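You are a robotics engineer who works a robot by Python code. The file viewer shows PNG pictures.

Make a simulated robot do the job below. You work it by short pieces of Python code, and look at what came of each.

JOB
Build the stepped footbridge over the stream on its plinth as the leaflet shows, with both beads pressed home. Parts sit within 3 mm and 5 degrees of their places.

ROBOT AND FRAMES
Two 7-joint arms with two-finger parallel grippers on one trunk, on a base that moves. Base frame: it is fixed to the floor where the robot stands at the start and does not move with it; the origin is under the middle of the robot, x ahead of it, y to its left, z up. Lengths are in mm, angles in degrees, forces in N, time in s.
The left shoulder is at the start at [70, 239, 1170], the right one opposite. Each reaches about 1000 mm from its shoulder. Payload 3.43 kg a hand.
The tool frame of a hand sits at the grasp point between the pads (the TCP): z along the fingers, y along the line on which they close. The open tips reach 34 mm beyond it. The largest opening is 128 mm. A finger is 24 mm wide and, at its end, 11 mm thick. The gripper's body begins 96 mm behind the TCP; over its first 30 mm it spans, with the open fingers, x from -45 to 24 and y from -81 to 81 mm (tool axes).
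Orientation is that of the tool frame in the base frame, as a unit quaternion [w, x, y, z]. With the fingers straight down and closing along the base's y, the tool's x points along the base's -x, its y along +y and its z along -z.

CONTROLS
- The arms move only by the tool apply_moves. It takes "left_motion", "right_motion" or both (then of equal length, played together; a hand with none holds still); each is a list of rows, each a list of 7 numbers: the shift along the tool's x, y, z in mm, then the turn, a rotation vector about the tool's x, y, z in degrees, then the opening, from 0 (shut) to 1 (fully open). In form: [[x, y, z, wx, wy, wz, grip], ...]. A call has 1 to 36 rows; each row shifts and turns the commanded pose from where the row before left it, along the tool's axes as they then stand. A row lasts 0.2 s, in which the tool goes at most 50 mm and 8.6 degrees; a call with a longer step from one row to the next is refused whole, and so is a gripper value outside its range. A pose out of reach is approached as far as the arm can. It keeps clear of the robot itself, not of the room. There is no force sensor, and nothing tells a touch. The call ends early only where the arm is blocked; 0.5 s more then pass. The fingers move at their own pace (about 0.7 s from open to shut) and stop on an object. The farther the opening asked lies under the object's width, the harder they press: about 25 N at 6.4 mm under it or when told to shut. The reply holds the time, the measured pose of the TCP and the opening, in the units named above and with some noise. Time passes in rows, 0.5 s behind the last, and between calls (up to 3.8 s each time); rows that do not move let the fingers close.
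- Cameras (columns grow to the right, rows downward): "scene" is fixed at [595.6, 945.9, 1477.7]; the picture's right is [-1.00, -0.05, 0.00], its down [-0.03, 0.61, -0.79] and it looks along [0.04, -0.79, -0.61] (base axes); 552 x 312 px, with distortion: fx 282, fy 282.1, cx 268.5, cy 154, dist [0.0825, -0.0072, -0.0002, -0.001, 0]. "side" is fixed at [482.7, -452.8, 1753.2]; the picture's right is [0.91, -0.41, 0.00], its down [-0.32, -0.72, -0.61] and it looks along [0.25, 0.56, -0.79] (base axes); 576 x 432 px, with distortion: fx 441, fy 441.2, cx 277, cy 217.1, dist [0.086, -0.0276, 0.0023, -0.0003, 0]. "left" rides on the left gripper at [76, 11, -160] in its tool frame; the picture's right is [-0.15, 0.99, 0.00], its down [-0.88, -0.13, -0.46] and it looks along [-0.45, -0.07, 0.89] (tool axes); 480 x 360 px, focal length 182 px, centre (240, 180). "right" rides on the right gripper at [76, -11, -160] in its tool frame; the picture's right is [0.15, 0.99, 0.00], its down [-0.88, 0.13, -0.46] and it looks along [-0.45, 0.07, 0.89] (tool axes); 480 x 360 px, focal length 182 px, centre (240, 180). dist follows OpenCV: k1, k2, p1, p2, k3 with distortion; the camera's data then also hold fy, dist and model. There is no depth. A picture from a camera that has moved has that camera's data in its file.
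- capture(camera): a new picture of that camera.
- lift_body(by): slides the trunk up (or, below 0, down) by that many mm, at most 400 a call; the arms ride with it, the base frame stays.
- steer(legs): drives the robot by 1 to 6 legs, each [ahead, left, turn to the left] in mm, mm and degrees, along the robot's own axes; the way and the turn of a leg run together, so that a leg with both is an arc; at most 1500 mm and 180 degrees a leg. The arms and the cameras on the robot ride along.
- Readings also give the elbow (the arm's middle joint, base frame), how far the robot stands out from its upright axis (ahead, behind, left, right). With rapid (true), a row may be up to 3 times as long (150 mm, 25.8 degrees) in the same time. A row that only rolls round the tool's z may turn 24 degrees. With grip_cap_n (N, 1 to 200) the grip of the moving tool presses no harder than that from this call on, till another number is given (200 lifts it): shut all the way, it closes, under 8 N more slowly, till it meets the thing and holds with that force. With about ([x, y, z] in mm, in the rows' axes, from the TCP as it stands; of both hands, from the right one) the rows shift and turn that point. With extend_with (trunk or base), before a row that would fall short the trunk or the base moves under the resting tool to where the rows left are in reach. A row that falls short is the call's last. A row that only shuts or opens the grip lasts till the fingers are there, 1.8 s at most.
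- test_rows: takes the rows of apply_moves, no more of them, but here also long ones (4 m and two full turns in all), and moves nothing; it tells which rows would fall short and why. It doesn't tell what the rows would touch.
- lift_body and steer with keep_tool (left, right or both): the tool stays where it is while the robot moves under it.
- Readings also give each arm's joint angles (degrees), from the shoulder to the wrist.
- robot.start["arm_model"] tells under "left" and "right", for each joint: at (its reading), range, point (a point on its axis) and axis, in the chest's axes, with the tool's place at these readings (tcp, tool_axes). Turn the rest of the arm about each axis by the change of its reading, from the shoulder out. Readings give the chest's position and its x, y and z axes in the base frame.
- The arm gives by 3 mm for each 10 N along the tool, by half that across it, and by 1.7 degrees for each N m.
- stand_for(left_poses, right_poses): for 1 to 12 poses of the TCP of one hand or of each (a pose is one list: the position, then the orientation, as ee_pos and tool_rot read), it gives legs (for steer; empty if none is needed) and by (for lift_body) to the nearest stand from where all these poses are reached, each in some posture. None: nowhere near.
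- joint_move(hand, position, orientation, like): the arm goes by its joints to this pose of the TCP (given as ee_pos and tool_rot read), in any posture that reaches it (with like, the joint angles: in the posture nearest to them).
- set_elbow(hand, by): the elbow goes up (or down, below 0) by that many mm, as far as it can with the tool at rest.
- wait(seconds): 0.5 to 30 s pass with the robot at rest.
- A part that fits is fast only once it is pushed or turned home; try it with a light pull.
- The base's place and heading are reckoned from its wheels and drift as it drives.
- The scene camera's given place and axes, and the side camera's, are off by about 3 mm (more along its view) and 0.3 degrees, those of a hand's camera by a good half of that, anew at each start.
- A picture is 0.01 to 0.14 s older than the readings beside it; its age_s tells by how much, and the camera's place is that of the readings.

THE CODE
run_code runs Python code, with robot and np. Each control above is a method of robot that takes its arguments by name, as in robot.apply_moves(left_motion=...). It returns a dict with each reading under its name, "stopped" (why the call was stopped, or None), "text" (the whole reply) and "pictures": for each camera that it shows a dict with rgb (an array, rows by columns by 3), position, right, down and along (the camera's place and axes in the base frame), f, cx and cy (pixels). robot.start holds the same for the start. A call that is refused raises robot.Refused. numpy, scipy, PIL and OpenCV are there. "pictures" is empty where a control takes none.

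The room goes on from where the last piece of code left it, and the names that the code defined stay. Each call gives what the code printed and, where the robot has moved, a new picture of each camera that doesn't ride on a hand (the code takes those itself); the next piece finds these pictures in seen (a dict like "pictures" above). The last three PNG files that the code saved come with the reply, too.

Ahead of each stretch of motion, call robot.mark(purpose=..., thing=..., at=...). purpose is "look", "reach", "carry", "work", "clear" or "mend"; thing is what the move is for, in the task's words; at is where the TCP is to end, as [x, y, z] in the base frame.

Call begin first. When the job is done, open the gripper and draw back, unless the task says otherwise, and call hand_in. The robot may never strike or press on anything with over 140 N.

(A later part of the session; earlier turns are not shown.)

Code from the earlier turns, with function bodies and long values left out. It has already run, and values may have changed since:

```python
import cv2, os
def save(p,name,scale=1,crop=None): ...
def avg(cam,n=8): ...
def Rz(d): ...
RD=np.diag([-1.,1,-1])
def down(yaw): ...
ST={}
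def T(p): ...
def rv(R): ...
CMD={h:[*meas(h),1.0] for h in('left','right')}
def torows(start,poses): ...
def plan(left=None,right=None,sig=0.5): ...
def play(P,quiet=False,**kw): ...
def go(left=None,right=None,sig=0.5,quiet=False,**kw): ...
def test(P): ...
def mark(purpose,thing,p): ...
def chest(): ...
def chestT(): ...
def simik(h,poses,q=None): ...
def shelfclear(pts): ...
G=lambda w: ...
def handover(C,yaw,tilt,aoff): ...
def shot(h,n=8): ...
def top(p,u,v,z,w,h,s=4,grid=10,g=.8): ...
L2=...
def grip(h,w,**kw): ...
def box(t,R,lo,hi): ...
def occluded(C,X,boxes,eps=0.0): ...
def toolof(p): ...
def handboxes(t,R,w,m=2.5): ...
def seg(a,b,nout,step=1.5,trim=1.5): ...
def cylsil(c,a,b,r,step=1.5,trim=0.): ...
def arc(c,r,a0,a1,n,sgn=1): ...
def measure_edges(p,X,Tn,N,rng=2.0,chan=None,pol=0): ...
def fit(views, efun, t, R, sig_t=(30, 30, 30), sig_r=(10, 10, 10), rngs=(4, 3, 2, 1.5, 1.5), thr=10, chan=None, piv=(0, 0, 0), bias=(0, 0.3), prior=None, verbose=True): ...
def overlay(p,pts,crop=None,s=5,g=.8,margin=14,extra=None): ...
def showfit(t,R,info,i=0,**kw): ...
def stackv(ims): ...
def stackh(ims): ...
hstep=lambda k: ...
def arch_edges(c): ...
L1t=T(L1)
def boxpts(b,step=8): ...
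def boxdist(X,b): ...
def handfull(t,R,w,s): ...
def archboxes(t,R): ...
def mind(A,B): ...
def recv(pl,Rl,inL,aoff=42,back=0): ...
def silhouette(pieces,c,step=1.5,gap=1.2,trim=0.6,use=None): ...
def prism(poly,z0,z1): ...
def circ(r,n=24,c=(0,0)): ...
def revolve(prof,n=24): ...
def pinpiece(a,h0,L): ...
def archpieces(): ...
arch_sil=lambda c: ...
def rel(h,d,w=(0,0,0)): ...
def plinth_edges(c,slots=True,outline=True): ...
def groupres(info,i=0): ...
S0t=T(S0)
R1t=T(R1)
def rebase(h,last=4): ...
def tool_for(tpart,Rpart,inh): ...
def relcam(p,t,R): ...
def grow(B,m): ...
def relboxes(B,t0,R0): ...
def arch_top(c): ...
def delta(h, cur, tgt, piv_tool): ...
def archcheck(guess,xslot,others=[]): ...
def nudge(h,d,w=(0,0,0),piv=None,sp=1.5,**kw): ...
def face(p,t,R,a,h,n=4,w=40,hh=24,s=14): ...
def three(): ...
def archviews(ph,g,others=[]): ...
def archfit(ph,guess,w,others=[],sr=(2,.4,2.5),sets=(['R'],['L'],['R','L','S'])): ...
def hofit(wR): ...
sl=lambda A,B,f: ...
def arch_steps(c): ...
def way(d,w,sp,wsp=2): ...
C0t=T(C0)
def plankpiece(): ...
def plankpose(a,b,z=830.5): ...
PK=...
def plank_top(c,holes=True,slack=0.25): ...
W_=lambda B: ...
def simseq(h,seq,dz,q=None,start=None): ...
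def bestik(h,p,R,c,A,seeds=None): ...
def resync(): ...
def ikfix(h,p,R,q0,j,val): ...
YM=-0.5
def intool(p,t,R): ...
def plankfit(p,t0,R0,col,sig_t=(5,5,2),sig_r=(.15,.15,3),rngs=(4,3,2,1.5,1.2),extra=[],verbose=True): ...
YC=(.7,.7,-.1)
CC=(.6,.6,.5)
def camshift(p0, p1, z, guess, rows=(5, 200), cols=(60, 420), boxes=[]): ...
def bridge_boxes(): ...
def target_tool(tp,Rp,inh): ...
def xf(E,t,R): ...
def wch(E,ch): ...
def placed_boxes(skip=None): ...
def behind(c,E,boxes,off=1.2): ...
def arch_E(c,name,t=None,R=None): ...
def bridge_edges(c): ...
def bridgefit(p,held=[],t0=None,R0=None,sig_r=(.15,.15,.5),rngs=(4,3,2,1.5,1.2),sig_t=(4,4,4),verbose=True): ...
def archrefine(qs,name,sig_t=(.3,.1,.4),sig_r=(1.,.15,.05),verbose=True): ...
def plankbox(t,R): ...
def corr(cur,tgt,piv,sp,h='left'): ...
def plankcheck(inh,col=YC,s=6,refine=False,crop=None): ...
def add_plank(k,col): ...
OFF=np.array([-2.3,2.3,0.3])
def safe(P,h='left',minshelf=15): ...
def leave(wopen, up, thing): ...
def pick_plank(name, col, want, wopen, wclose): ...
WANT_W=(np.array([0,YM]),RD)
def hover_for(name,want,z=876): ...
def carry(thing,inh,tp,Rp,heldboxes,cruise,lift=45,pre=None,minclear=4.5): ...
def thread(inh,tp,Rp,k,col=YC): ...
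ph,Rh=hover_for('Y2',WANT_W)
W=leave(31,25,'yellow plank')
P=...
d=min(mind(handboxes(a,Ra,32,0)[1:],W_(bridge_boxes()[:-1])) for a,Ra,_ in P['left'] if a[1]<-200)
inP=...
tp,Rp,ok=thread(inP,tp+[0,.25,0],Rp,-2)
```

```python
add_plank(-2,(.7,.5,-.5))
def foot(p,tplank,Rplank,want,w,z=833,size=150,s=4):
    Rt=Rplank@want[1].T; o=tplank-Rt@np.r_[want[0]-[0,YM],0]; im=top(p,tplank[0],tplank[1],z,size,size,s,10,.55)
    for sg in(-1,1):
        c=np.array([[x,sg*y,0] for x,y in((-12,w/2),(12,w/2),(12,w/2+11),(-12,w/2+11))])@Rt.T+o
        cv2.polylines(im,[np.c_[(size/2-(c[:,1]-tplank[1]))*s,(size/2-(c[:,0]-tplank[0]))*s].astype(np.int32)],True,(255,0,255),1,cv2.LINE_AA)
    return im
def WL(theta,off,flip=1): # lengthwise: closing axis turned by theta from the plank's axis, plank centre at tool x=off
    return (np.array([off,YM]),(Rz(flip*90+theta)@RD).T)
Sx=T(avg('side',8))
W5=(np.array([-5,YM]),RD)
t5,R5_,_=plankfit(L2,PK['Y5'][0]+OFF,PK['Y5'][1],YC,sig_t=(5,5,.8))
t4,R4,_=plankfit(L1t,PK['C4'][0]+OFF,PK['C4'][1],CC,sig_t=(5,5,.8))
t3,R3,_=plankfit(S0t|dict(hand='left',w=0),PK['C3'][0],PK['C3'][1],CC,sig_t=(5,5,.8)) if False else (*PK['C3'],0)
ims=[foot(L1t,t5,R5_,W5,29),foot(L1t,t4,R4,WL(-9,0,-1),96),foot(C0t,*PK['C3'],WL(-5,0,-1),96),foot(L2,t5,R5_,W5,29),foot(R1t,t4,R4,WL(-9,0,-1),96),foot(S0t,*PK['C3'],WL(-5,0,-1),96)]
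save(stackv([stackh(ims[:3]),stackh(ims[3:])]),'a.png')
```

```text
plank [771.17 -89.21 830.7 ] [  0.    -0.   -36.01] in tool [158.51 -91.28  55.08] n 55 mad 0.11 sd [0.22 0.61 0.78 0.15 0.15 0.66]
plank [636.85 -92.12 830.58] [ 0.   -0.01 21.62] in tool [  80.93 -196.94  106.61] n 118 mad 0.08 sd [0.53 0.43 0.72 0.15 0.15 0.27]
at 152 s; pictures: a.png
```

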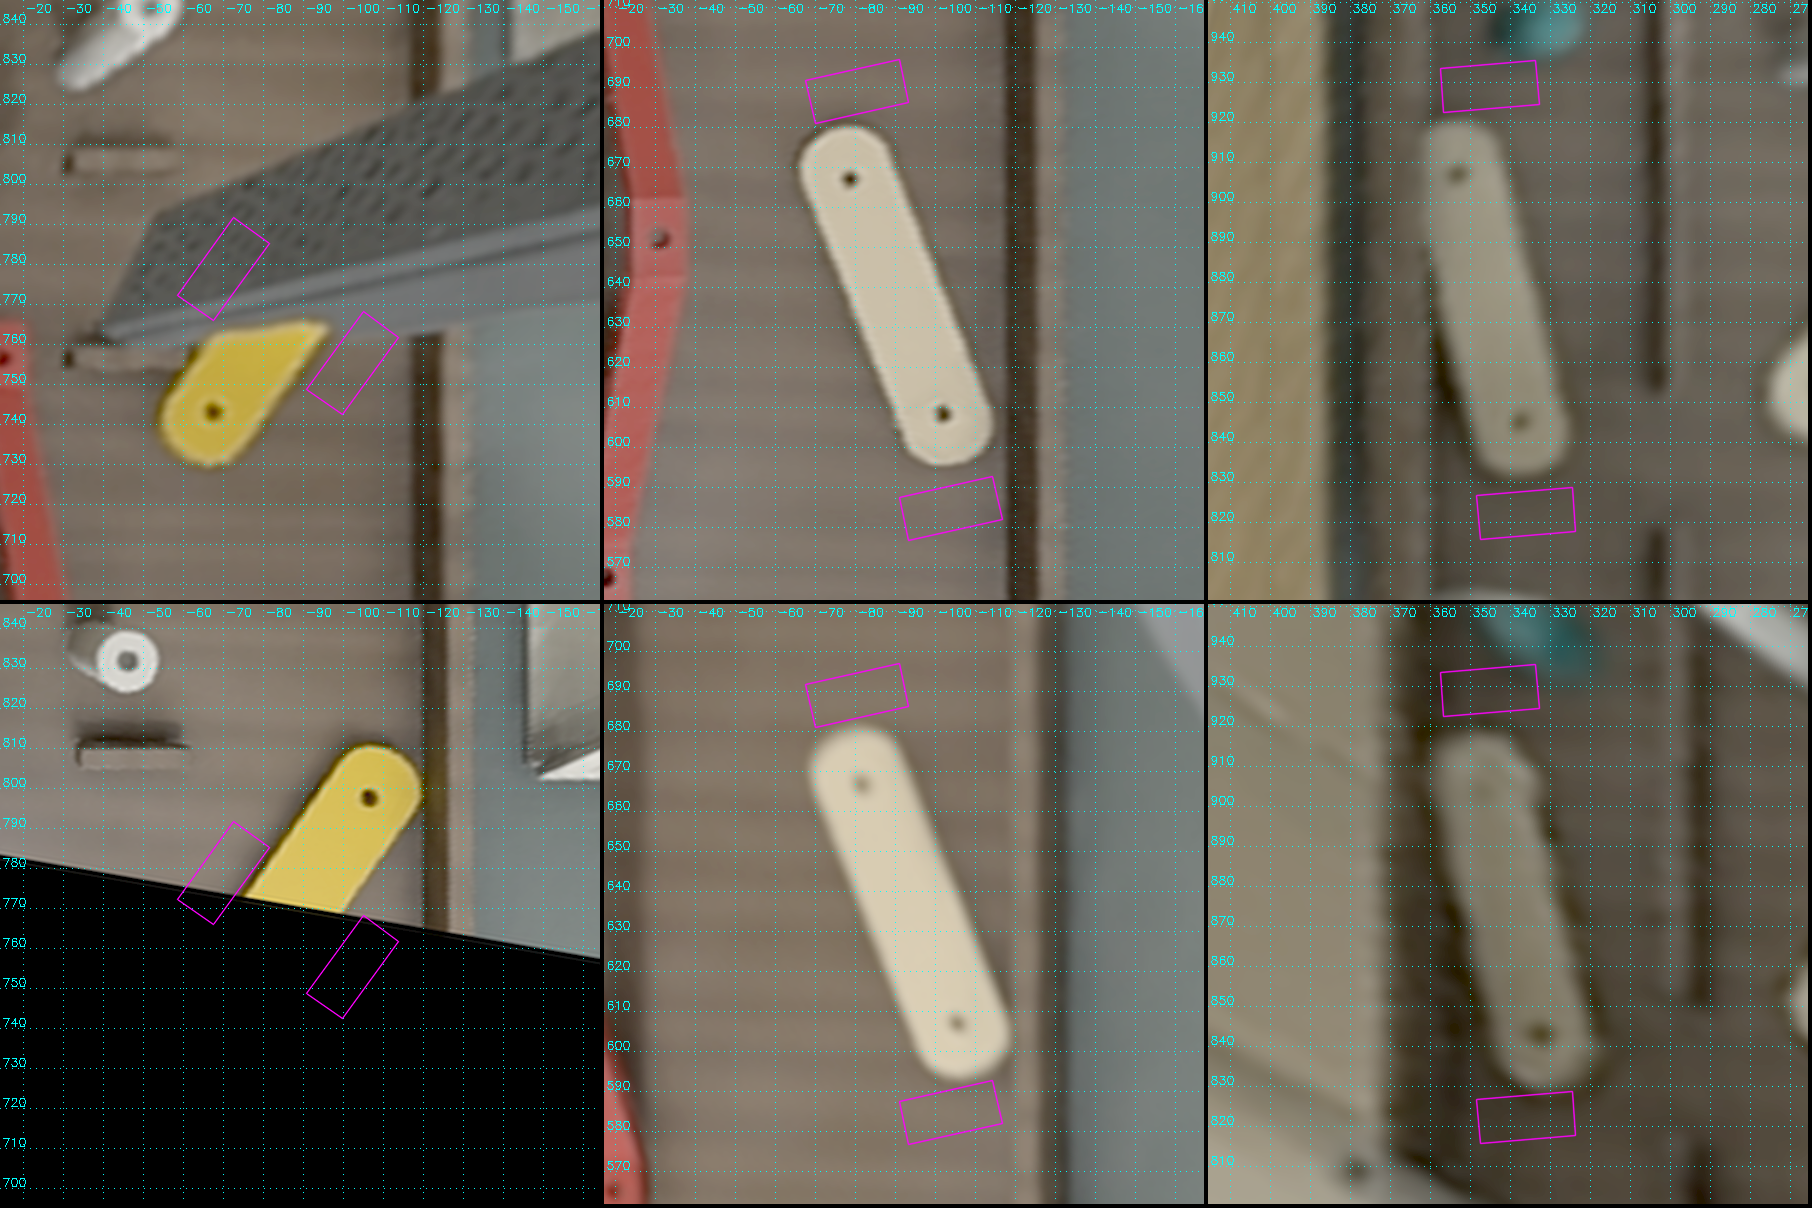

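```python
PK['Y5']=(t5-OFF+[0,-.5,0.2],R5_)
ph,Rh=hover_for('Y5',W5)
W=leave(31,52,'yellow plank')
P=plan(left=W+[((624,-300,960),None,None),((660,-225,955),None,None),(ph+[-8,-8,42],Rh,G(30)),(ph,None,None,20)])
d=min(mind(handboxes(a,Ra,32,0)[1:],W_(bridge_boxes()[:-1])) for a,Ra,_ in P['left'] if a[1]<-200); print(d)
mark('reach','yellow plank',ph-[0,0,16])
inP=None
if d>5 and safe(P): play(P); inP=pick_plank('Y5',YC,W5,29,17)
if inP is not None and 19<ST['left_width']<23:
    if carry('yellow plank',inP,(0,48,28+8+4+5),np.eye(3),plankbox,955,lift=45): tp,Rp,q=plankcheck(inP,refine=True)
```

```text
11.261868569310504
left t 156.8 n 17 cmd [767.13 -86.77 876.  ] meas-cmd [ 1.72 -0.73  1.7 ] rot [-0.21 -0.15  0.12] w 29.9 elbow [ 658.  238. 1077.] q [91.3, 54.6, -84.4, 106.0, 92.4, -96.0, 41.5] chest z 1068.3
plank [772.1  -88.34 830.78] [  0.01   0.   -35.34] in tool [-4.09  0.4  47.27] n 182 mad 0.09 sd [0.36 0.08 0.66 0.15 0.15 0.17]
left t 158.2 n 5 cmd [766.87 -85.56 858.23] meas-cmd [ 1.7  -0.72  0.57] rot [-0.    0.01 -0.03] w 29.9 elbow [ 659.  235. 1072.] q [89.7, 54.8, -84.8, 106.2, 91.0, -94.6, 42.4] chest z 1068.4
plank [771.31 -87.95 830.38] [  0.01   0.02 -35.27] in tool [-4.24 -0.42 28.64] n 181 mad 0.11 sd [0.41 0.08 0.67 0.15 0.15 0.16]
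grip left t 159.0 w 21.2 meas-cmd [ 1.55 -0.89  0.57] None
plank [771.58 -88.52 830.13] [  0.07   0.22 -35.38] in tool [-4.76 -0.5  28.88] n 98 mad 0.13 sd [0.37 0.12 0.66 0.5  0.43 0.21]
held [-4.76 -0.5  28.88] [0.07 0.25 0.15]
left t 162.9 n 14 cmd [ 618.57 -334.76  917.36] meas-cmd [ 0.4  -0.54  2.94] rot [0.02 0.12 0.06] w 21.2 elbow [ 687.   -3. 1123.] q [97.3, 21.7, -86.1, 103.4, 97.9, -94.9, 108.6] chest z 1069.0
bridge [ 623.52 -384.85  841.55] [0.11 0.08 0.21] n 520 mad 0.13 | plank [ 0.46 48.9  46.82] [-0.06  0.29 -0.32] n 95 mad 0.13 | slip [-0.11  0.09  0.1 ] [0.02 0.32 0.05]
  far [31.89  0.03  0.  ] [-0.   -0.13  0.  ] n 63 mad 0.14 mid tip [31.67  0.04 93.5 ]
  near [-31.96  -0.01   0.  ] [-0.    0.03 -0.  ] n 108 mad 0.10 mid tip [-31.9   -0.01  93.5 ]
at 163 s; pictures: scene, side, b.png, a.png
```

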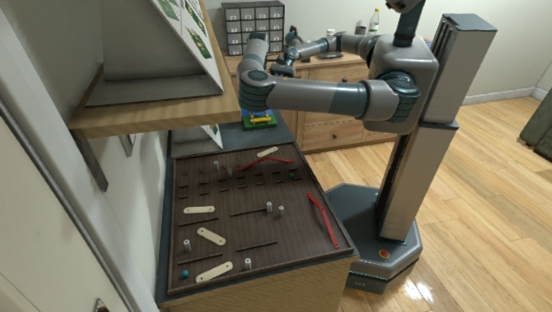

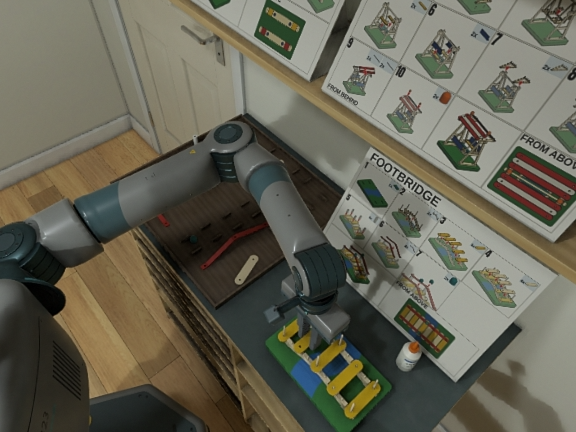

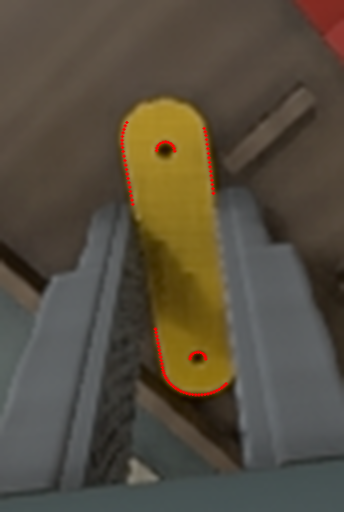

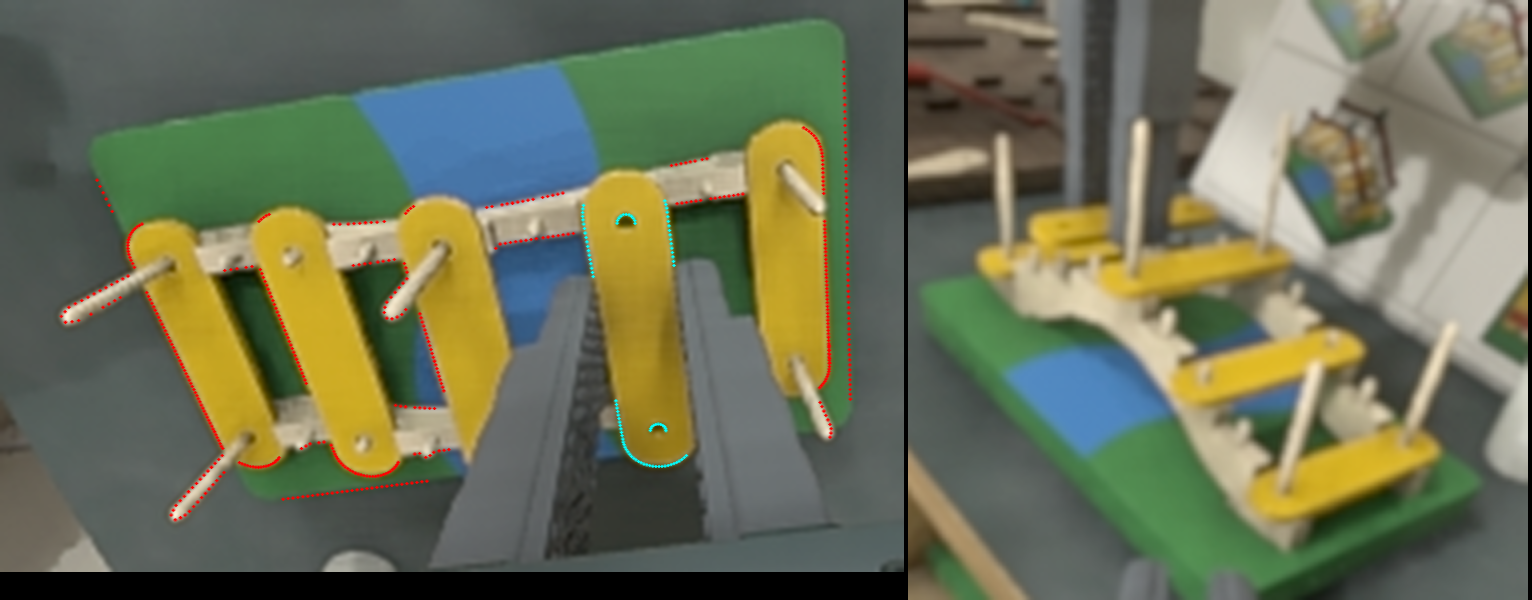

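```python
tp,Rp,ok=thread(inP,tp-[0,.1,0],Rp,2); print(ok)
if ok:
    add_plank(2,(.7,.5,-.5))
WC=WL(0,0,-1)
ph,Rh=hover_for('C2',WC)
p=CMD['left'][0]; Wl=[(p+[0,0,10],None,None,14),(p+[0,0,35],None,None,30)]
P=plan(left=Wl+[((624,-235,955),None,G(32)),((790,20,935),sl(CMD['left'][1],Rh,.7),G(80)),(ph+[-12,-10,36],Rh,G(100)),(ph,None,None,18)])
o=simik('left',P['left']); print([round(shelfclear(x[1])) for x in o],o[-1][0].round(),o[-1][1][3].round(),test(P))
```

```text
bridge [ 623.89 -384.74  841.78] [0.16 0.11 0.19] n 509 mad 0.12 | plank [-0.34 48.57 32.14] [ 0.   -0.1   0.15] n 81 mad 0.16 | slip [ 0.35  0.14 -0.03] [ 0.01 -0.13  0.06]
True
[112, 104, 93, 87, 84, 85, 87, 89, 78, 66, 56, 48, 42, 40, 43, 49, 54, 60, 70, 85, 98, 100] [ 89.  67. -82.  77.  88. -97. -64.] [ 614.  310. 1072.] every row is in reach
at 165 s; pictures: scene, side, a.png
```

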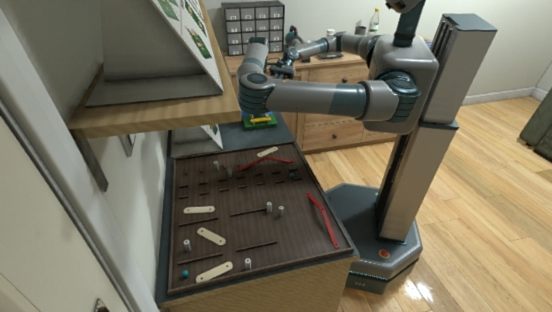

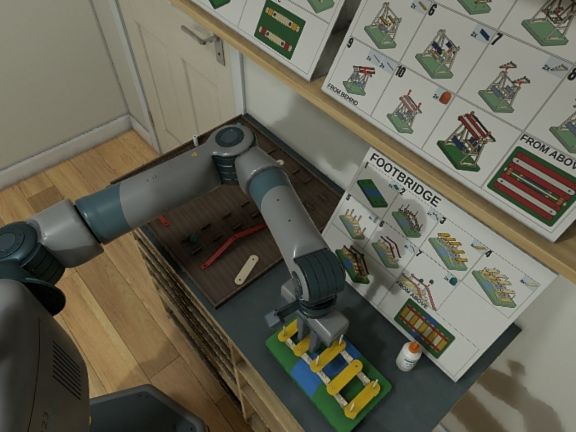

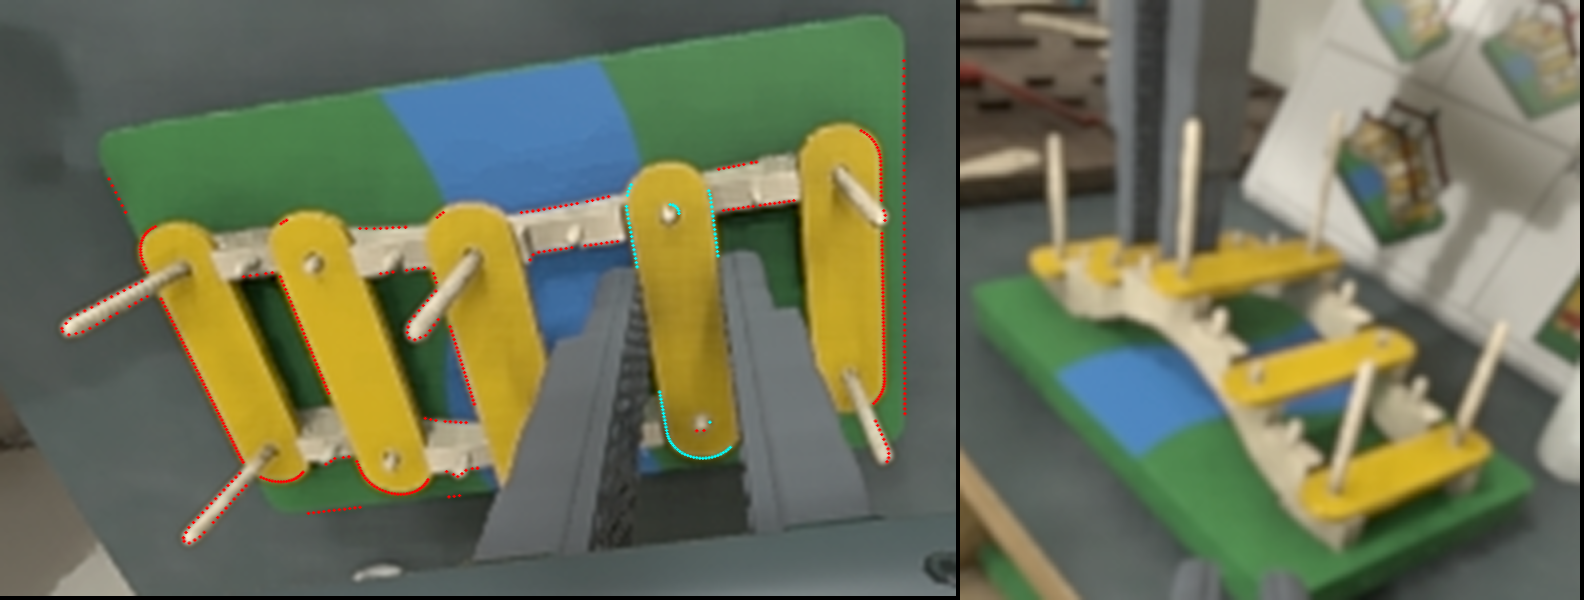

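```python
W=leave(31,35,'yellow plank')
P=plan(left=W+[((624,-235,955),None,G(32)),((790,20,935),sl(CMD['left'][1],Rh,.7),G(80)),(ph+[-12,-10,36],Rh,G(100)),(ph,None,None,18)])
d=min(mind(handboxes(a,Ra,g*128,0)[1:],W_(bridge_boxes()[:-1])) for a,Ra,g in P['left'] if a[1]<-200); print(d)
mark('reach','cream plank',ph-[0,0,16])
inP=None
if d>5 and safe(P): play(P); inP=pick_plank('C2',CC,WC,98,85)
```

```text
10.149917986822286
left t 170.3 n 22 cmd [901.45 136.3  876.  ] meas-cmd [1.77 2.37 1.7 ] rot [ 0.1   0.06 -0.25] w 100.4 elbow [ 615.  314. 1074.] q [85.7, 66.8, -77.4, 78.3, 86.5, -98.1, -63.5] chest z 1076.8
plank [902.81 139.95 830.46] [  0.    -0.   -10.49] in tool [ 1.15  0.43 46.14] n 130 mad 0.14 sd [0.17 0.25 0.63 0.15 0.15 0.24]
left t 172.1 n 5 cmd [902.58 137.27 859.36] meas-cmd [2.23 0.42 0.94] rot [0.04 0.16 0.09] w 97.9 elbow [ 611.  316. 1066.] q [84.0, 66.8, -77.5, 78.1, 86.2, -96.3, -63.3] chest z 1076.8
plank [903.22 138.57 830.63] [  0.01  -0.01 -10.41] in tool [ 0.13 -0.62 30.53] n 130 mad 0.11 sd [0.14 0.24 0.56 0.15 0.15 0.24]
grip left t 172.9 w 88.9 meas-cmd [ 0.3  -0.48  1.54] None
plank [903.19 136.99 830.7 ] [  0.06  -0.03 -10.25] in tool [ 0.72 -0.47 29.77] n 97 mad 0.12 sd [0.22 0.32 0.68 0.49 0.49 0.33]
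held [ 0.72 -0.47 29.77] [-0.2   0.09  0.16]
at 173 s; pictures: scene, side, b.png
```

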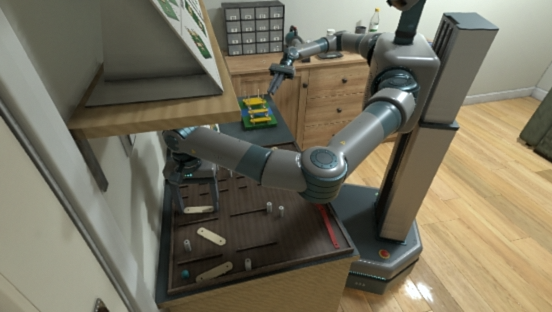

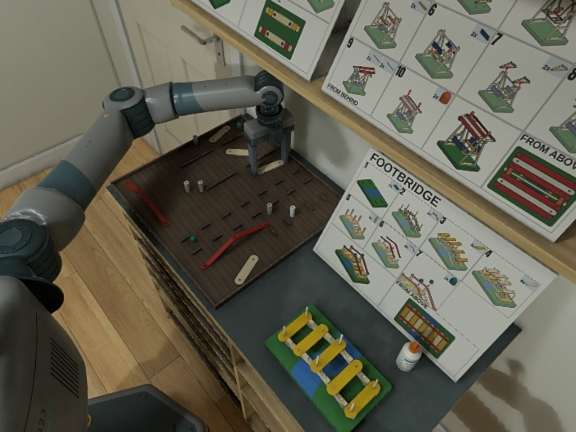

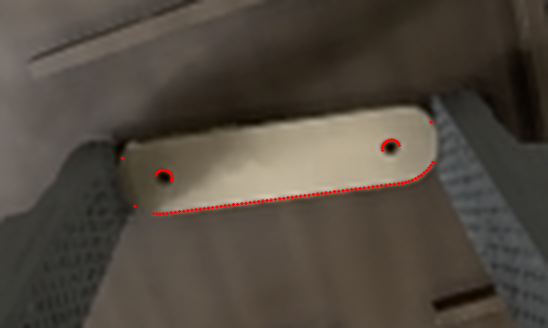

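```python
if carry('cream plank',inP,(0,-72,hstep(3)+12+4+5),np.eye(3),plankbox,987,lift=48): tp,Rp,q=plankcheck(inP,CC)
```

```text
left t 179.1 n 25 cmd [ 624.39 -455.87  914.26] meas-cmd [ 0.16  1.41 -0.26] rot [ 0.09  0.37 -0.11] w 88.9 elbow [ 657. -115. 1128.] q [96.6, 6.1, -87.8, 81.0, 96.3, -93.6, 11.5] chest z 1076.9
bridge [ 623.77 -381.91  842.76] [0.25 0.03 0.18] n 608 mad 0.18 | plank [ -1.31 -72.33  43.36] [-0.2   0.17 -0.33] n 77 mad 0.08 | slip [ 0.05  0.11 -0.  ] [-0.06  0.01  0.05]
at 179 s; pictures: scene, side, a.png
```

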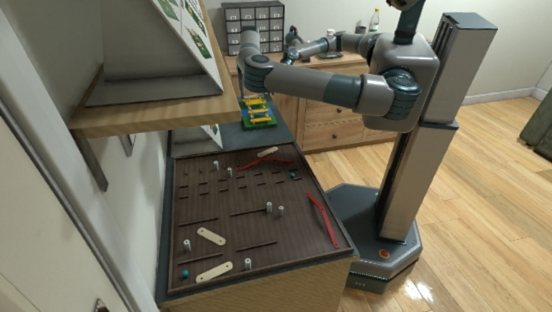

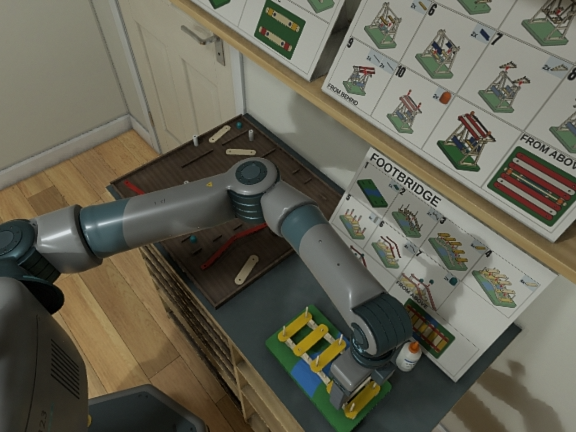

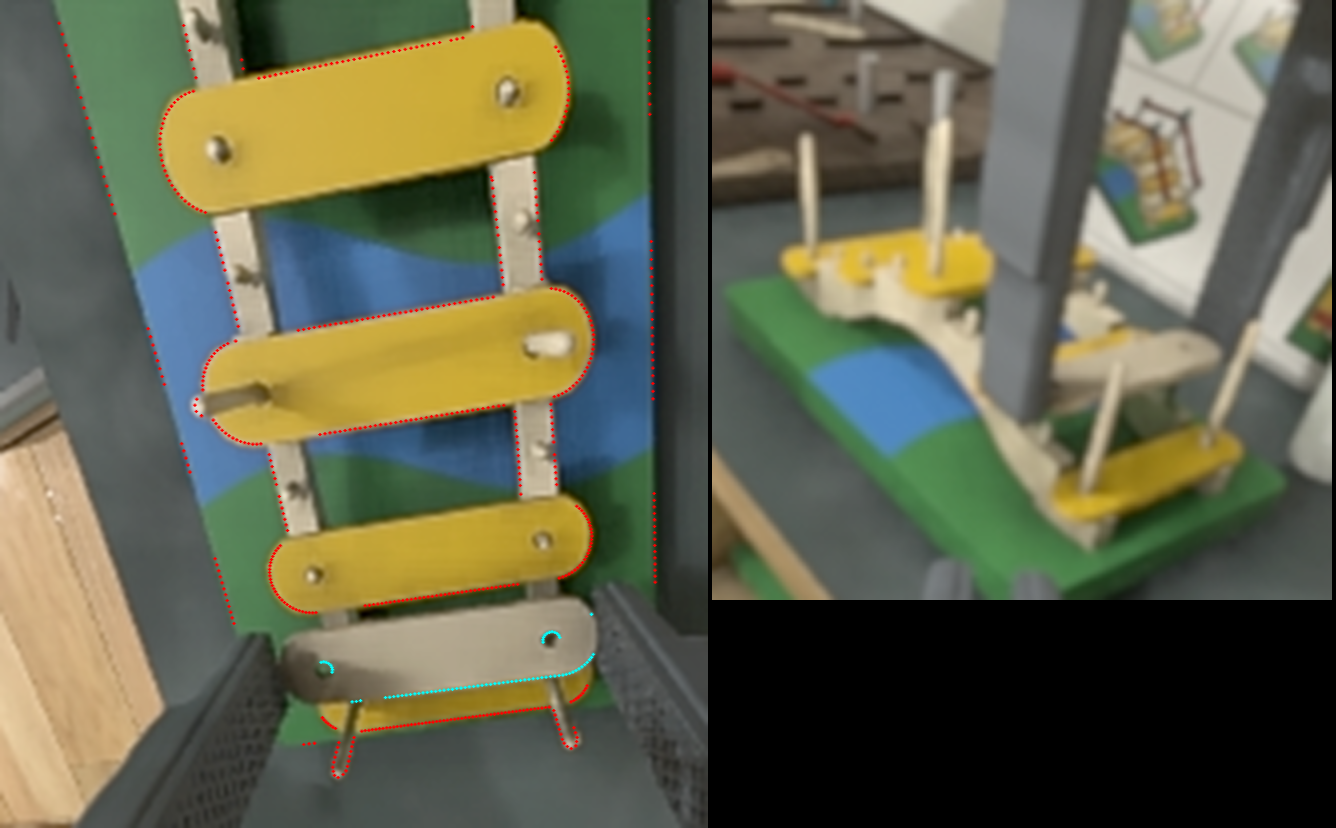

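```python
tp,Rp,ok=thread(inP,tp,Rp,-3,CC); print(ok)
```

```text
bridge [ 624.62 -383.19  842.3 ] [ 0.19 -0.03 -0.01] n 602 mad 0.16 | plank [ -0.13 -71.38  24.06] [-0.27 -0.21  0.36] n 66 mad 0.13 | slip [ 0.07  0.09 -0.02] [-0.06 -0.05 -0.06]
True
at 181 s; pictures: scene, side, a.png
```

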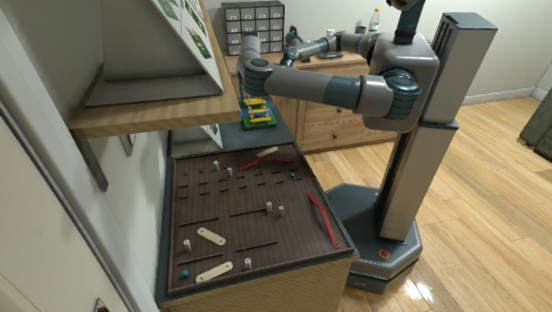

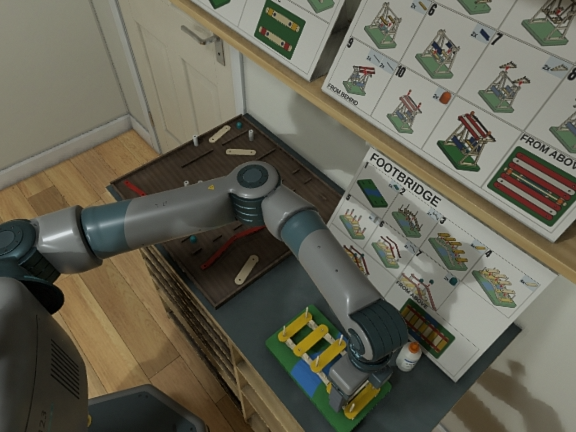

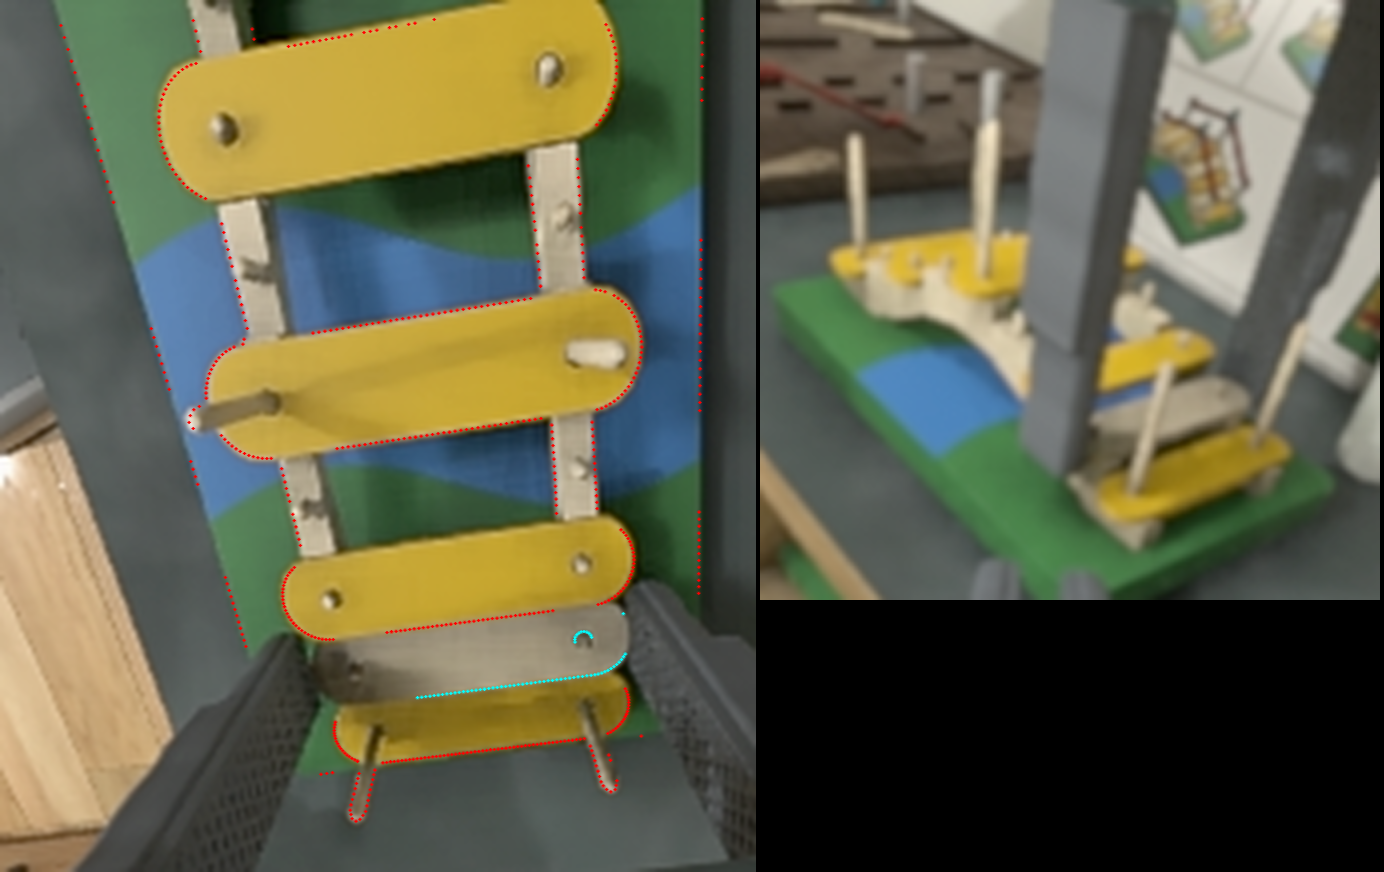

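```python
CCB=(.5,.5,.7)
add_plank(-3,CCB)
def fetch_cream(name,want,wopen=98,via=None,hz=876):
    ph,Rh=hover_for(name,want,hz); p=CMD['left'][0]
    W=leave(103,max(936-p[2],14),'cream plank')
    P=plan(left=W+[((623,-240,945),None,G(103))]+(via or [])+[(ph+[-8,-10,36],Rh,G(wopen+2)),(ph,None,None,18)])
    d=min(mind(handboxes(a,Ra,g*128,0),W_(bridge_boxes())) for a,Ra,g in P['left'] if a[1]<-200); print('clear',d)
    mark('reach','cream plank',ph-[0,0,16])
    if d>4 and safe(P): play(P); return True
    return False
inP=None
if fetch_cream('C1',WC,via=[((780,60,940),down(-115),None)]): inP=pick_plank('C1',CC,WC,97,85)
if inP is not None and 86<ST['left_width']<91:
    if carry('cream plank',inP,(0,-24,hstep(1)+12+4+4),np.eye(3),plankbox,987,lift=48,minclear=4): tp,Rp,q=plankcheck(inP,CC)
```

```text
clear 4.644155488773368
left t 187.9 n 24 cmd [874.2 239.3 876. ] meas-cmd [0.24 0.82 0.5 ] rot [ 0.19  0.17 -0.26] w 100.6 elbow [ 563.  374. 1078.] q [86.7, 77.2, -80.4, 80.1, 88.0, -96.1, -104.5] chest z 1082.8
plank [875.6  241.72 830.8 ] [  0.   -0.  -43.5] in tool [ 1.79 -0.02 46.33] n 131 mad 0.11 sd [0.14 0.23 0.59 0.15 0.15 0.23]
left t 189.3 n 5 cmd [875.78 240.28 859.17] meas-cmd [1.03 0.09 1.33] rot [ 0.19  0.17 -0.09] w 97.6 elbow [ 564.  371. 1076.] q [85.0, 77.1, -80.8, 79.8, 88.0, -94.1, -104.8] chest z 1082.8
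plank [874.66 241.5  830.54] [  0.01  -0.01 -43.72] in tool [ 0.68 -0.7  29.96] n 130 mad 0.12 sd [0.14 0.24 0.57 0.15 0.15 0.23]
grip left t 190.0 w 88.6 meas-cmd [1.03 0.09 1.03] None
plank [875.06 241.58 830.7 ] [  0.08  -0.02 -43.68] in tool [ 1.08 -0.49 29.48] n 101 mad 0.14 sd [0.26 0.34 0.7  0.49 0.49 0.34]
held [ 1.08 -0.49 29.48] [-0.16  0.11  0.29]
clearance [np.float64(3.8185972409618207), np.float64(1.3219910345627643)]
at 190 s; pictures: scene, side, b.png
```

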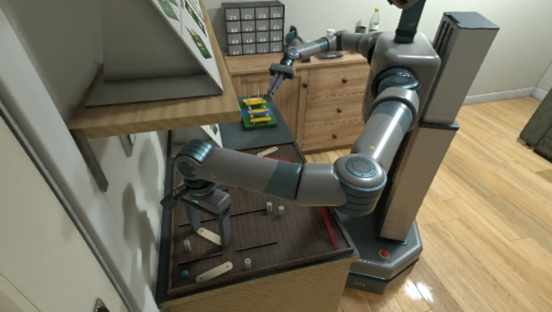

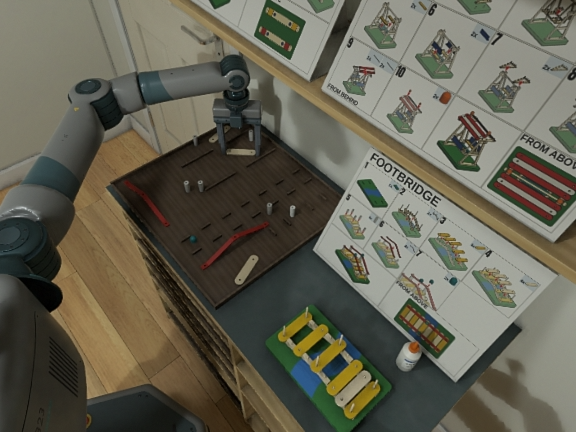

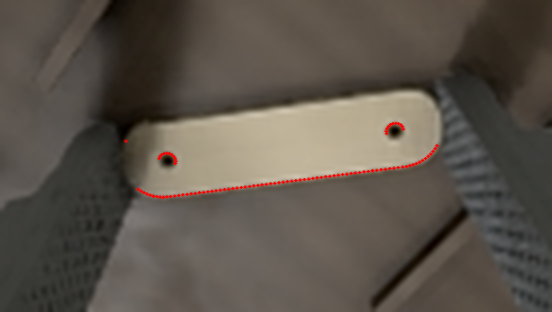

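```python
import inspect
def carry(thing,inh,tp,Rp,heldboxes,cruise,lift=45,pre=None,minclear=4.5,dv=0,dry=False,vin=-225):
    pt,Rt_=target_tool(tp,Rp,inh); p=CMD['left'][0]
    W=[(p+[0,0,10],None,None,10),(p+[0,0,lift],None,None,30)]+(pre or [])
    W+=[((pt[0],vin,cruise),Rt_,None)]
    W+=[((pt[0],pt[1]+dv+22,cruise),None,None),((pt[0],pt[1]+dv,cruise),None,None,22)]
    if cruise-pt[2]>14: W+=[((pt[0],pt[1]+dv,cruise-8),None,None,12),(pt+[0,0,8],None,None,22),(pt,None,None,10)]
    else: W+=[(pt,None,None,8)]
    P=plan(left=W); BW=W_(bridge_boxes())
    Ps=plan(left=W,sig=1.1)
    d=[min(mind(heldboxes(a+Ra@inh[0],Ra@inh[1])+handboxes(a,Ra,ST['left_width'],0)[1:],BW) for a,Ra,_ in X['left'] if a[1]<-150) for X in(P,Ps)]
    print('clearance',d,'rows',len(P['left']))
    if min(d)<minclear or not safe(P) or dry: return False
    mark('carry',thing,pt); play(P); return True
if carry('cream plank',inP,(0,-24,hstep(1)+12+4+5),np.eye(3),plankbox,990,lift=48,minclear=4,dv=-1):
    tp,Rp,q=plankcheck(inP,CC)
```

```text
clearance [np.float64(4.716683325951928), np.float64(4.716683325951928)] rows 26
left t 196.3 n 26 cmd [ 624.25 -408.22  929.98] meas-cmd [0.57 0.98 0.42] rot [ 0.05 -0.07 -0.18] w 88.6 elbow [ 674.  -70. 1139.] q [97.3, 12.5, -86.9, 90.5, 97.1, -94.3, 14.8] chest z 1081.0
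bridge [ 623.6  -384.04  842.33] [-0.09 -0.05  0.07] n 722 mad 0.17 | plank [ -0.8  -24.48  58.88] [-0.04  0.   -0.35] n 69 mad 0.14 | slip [ 0.07  0.03 -0.01] [-0.02  0.05  0.13]
at 196 s; pictures: scene, side, a.png
```

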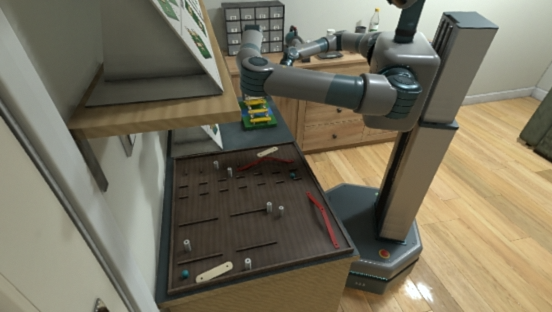

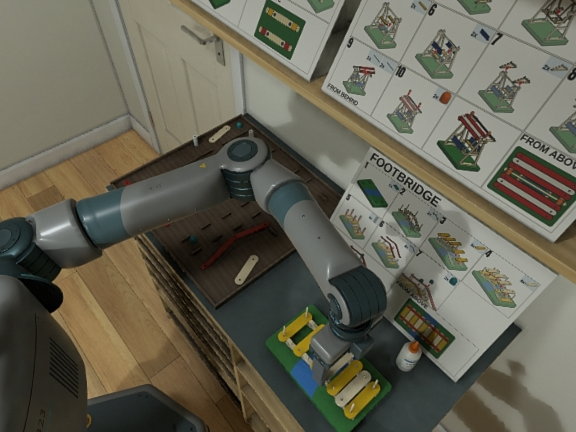

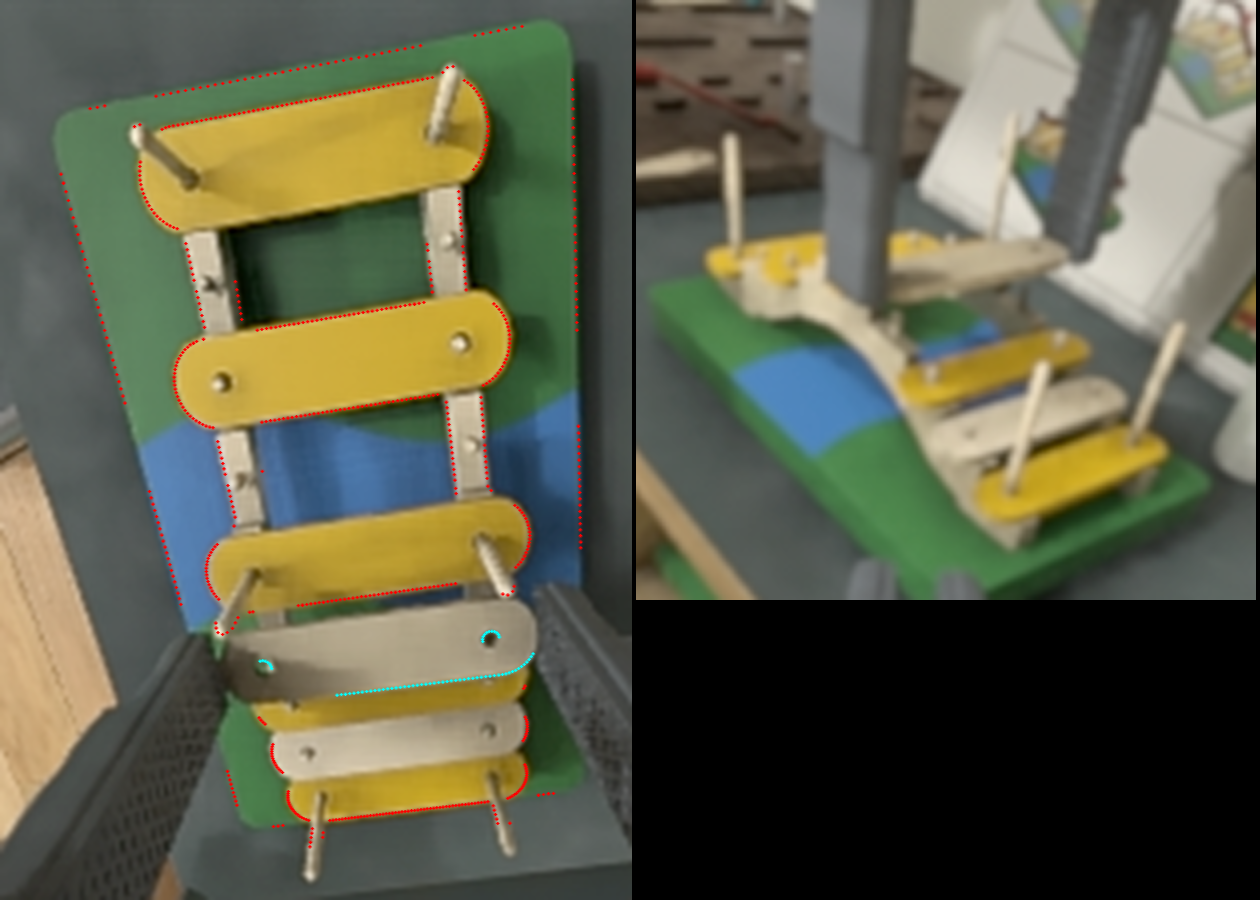

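```python
tp,Rp,ok=thread(inP,tp,Rp,-1,CC); print(ok)
```

```text
bridge [ 624.41 -382.34  842.54] [-0.14 -0.06  0.1 ] n 644 mad 0.20 | plank [  0.25 -24.35  40.49] [ 0.09 -0.12  0.13] n 73 mad 0.11 | slip [0.04 0.11 0.05] [-0.09 -0.01  0.12]
True
at 199 s; pictures: scene, side, a.png
```

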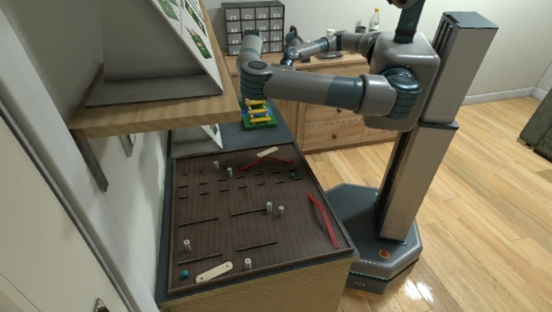

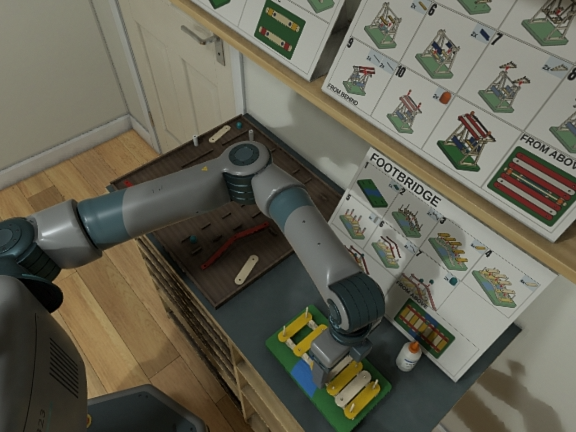

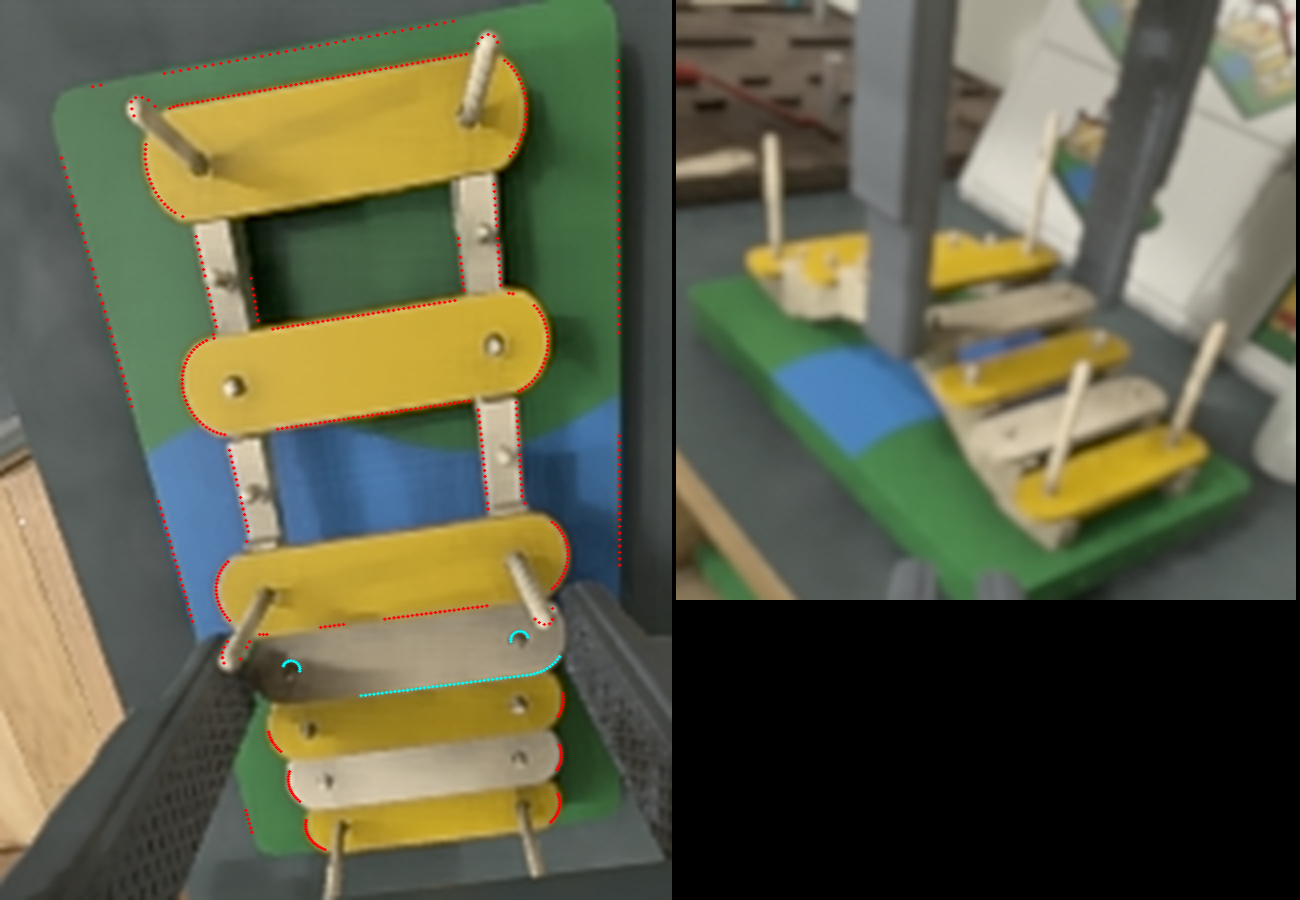

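```python
add_plank(-1,CCB)
print(PK.keys(), PK['C4'][0], rv(PK['C4'][1]), PK['C3'][0], rv(PK['C3'][1]), OFF)
S=T(avg('side',10)); C=T(avg('scene',10))
save(stackh([top(S,640,-80,830.5,130,160,4),top(C,890,335,830.5,110,170,5)]),'a.png')
print(robot.start['arm_model']['left'])
```

```text
dict_keys(['Y1', 'Y2', 'Y3', 'Y4', 'Y5', 'C1', 'C2', 'C3', 'C4']) [639.5  -96.75 830.5 ] [ 0.    0.   21.39] [875.5 340.5 830.5] [0.  0.  9.9] [-2.3  2.3  0.3]
{'at': [-22.6, 123.54, 24.45, 112.79, 117.92, -76.79, 33.31], 'range': [[-66.0, 170.0], [-23.0, 147.0], [-147.0, 147.0], [2.0, 144.0], [-164.0, 164.0], [-115.0, 115.0], [-172.0, 172.0]], 'point': [[65.8, 161.3, 0.9], [65.8, 237.5, 1.0], [92.9, 344.5, 66.8], [187.7, 586.7, 219.5], [294.2, 551.4, 210.4], [480.9, 429.4, 159.1], [481.3, 429.5, 104.1]], 'axis': [[0.0, -1.0, -0.0017], [0.9246, 0.0006, -0.3809], [-0.2105, -0.8326, -0.5123], [0.0936, 0.5044, -0.8584], [-0.8156, 0.5333, 0.2244], [-0.5483, -0.8363, -0.0057], [-0.0067, -0.0024, 1.0]], 'slides': [False, False, False, False, False, False, False], 'tcp': [482.5, 430.0, -76.9], 'tool_axes': [[-1.0, -0.001, -0.0067], [-0.001, 1.0, 0.0024], [0.0067, 0.0024, -1.0]]}
at 199 s; pictures: a.png
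```

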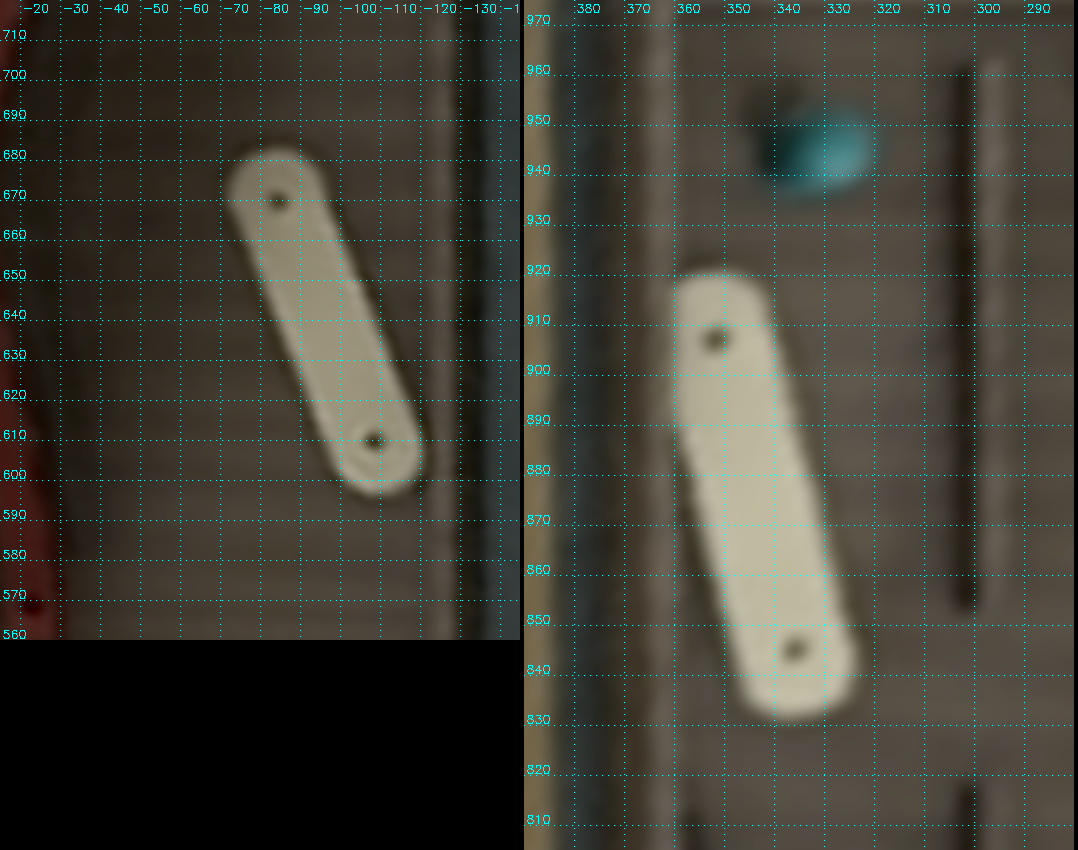

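```python
want4=WL(-6,-4,-1)
PK['C4']=(np.array([639.5,-95.,830.5]),PK['C4'][1])
if fetch_cream('C4',want4,96):
    Lp=shot('left',8); t,R,info=plankfit(Lp,PK['C4'][0]+OFF,PK['C4'][1],CC,sig_t=(5,5,.8))
    save(stackh([showfit(t,R,info,s=4,margin=30),top(Lp,635,-90,834.5,110,150,5)]),'a.png')
```

```text
clear 5.059024735321574
left t 202.3 n 13 cmd [636.14 -88.84 876.  ] meas-cmd [0.31 0.36 2.4 ] rot [0.25 0.24 0.16] w 98.0 elbow [ 650.  248. 1099.] q [93.5, 56.7, -87.9, 129.2, 94.8, -92.8, 24.2] chest z 1079.9
plank [639.59 -92.4  830.44] [ 0.   -0.01 21.46] in tool [-5.17  1.42 47.14] n 130 mad 0.07 sd [0.15 0.25 0.63 0.15 0.15 0.24]
at 202 s; pictures: scene, side, a.png
```

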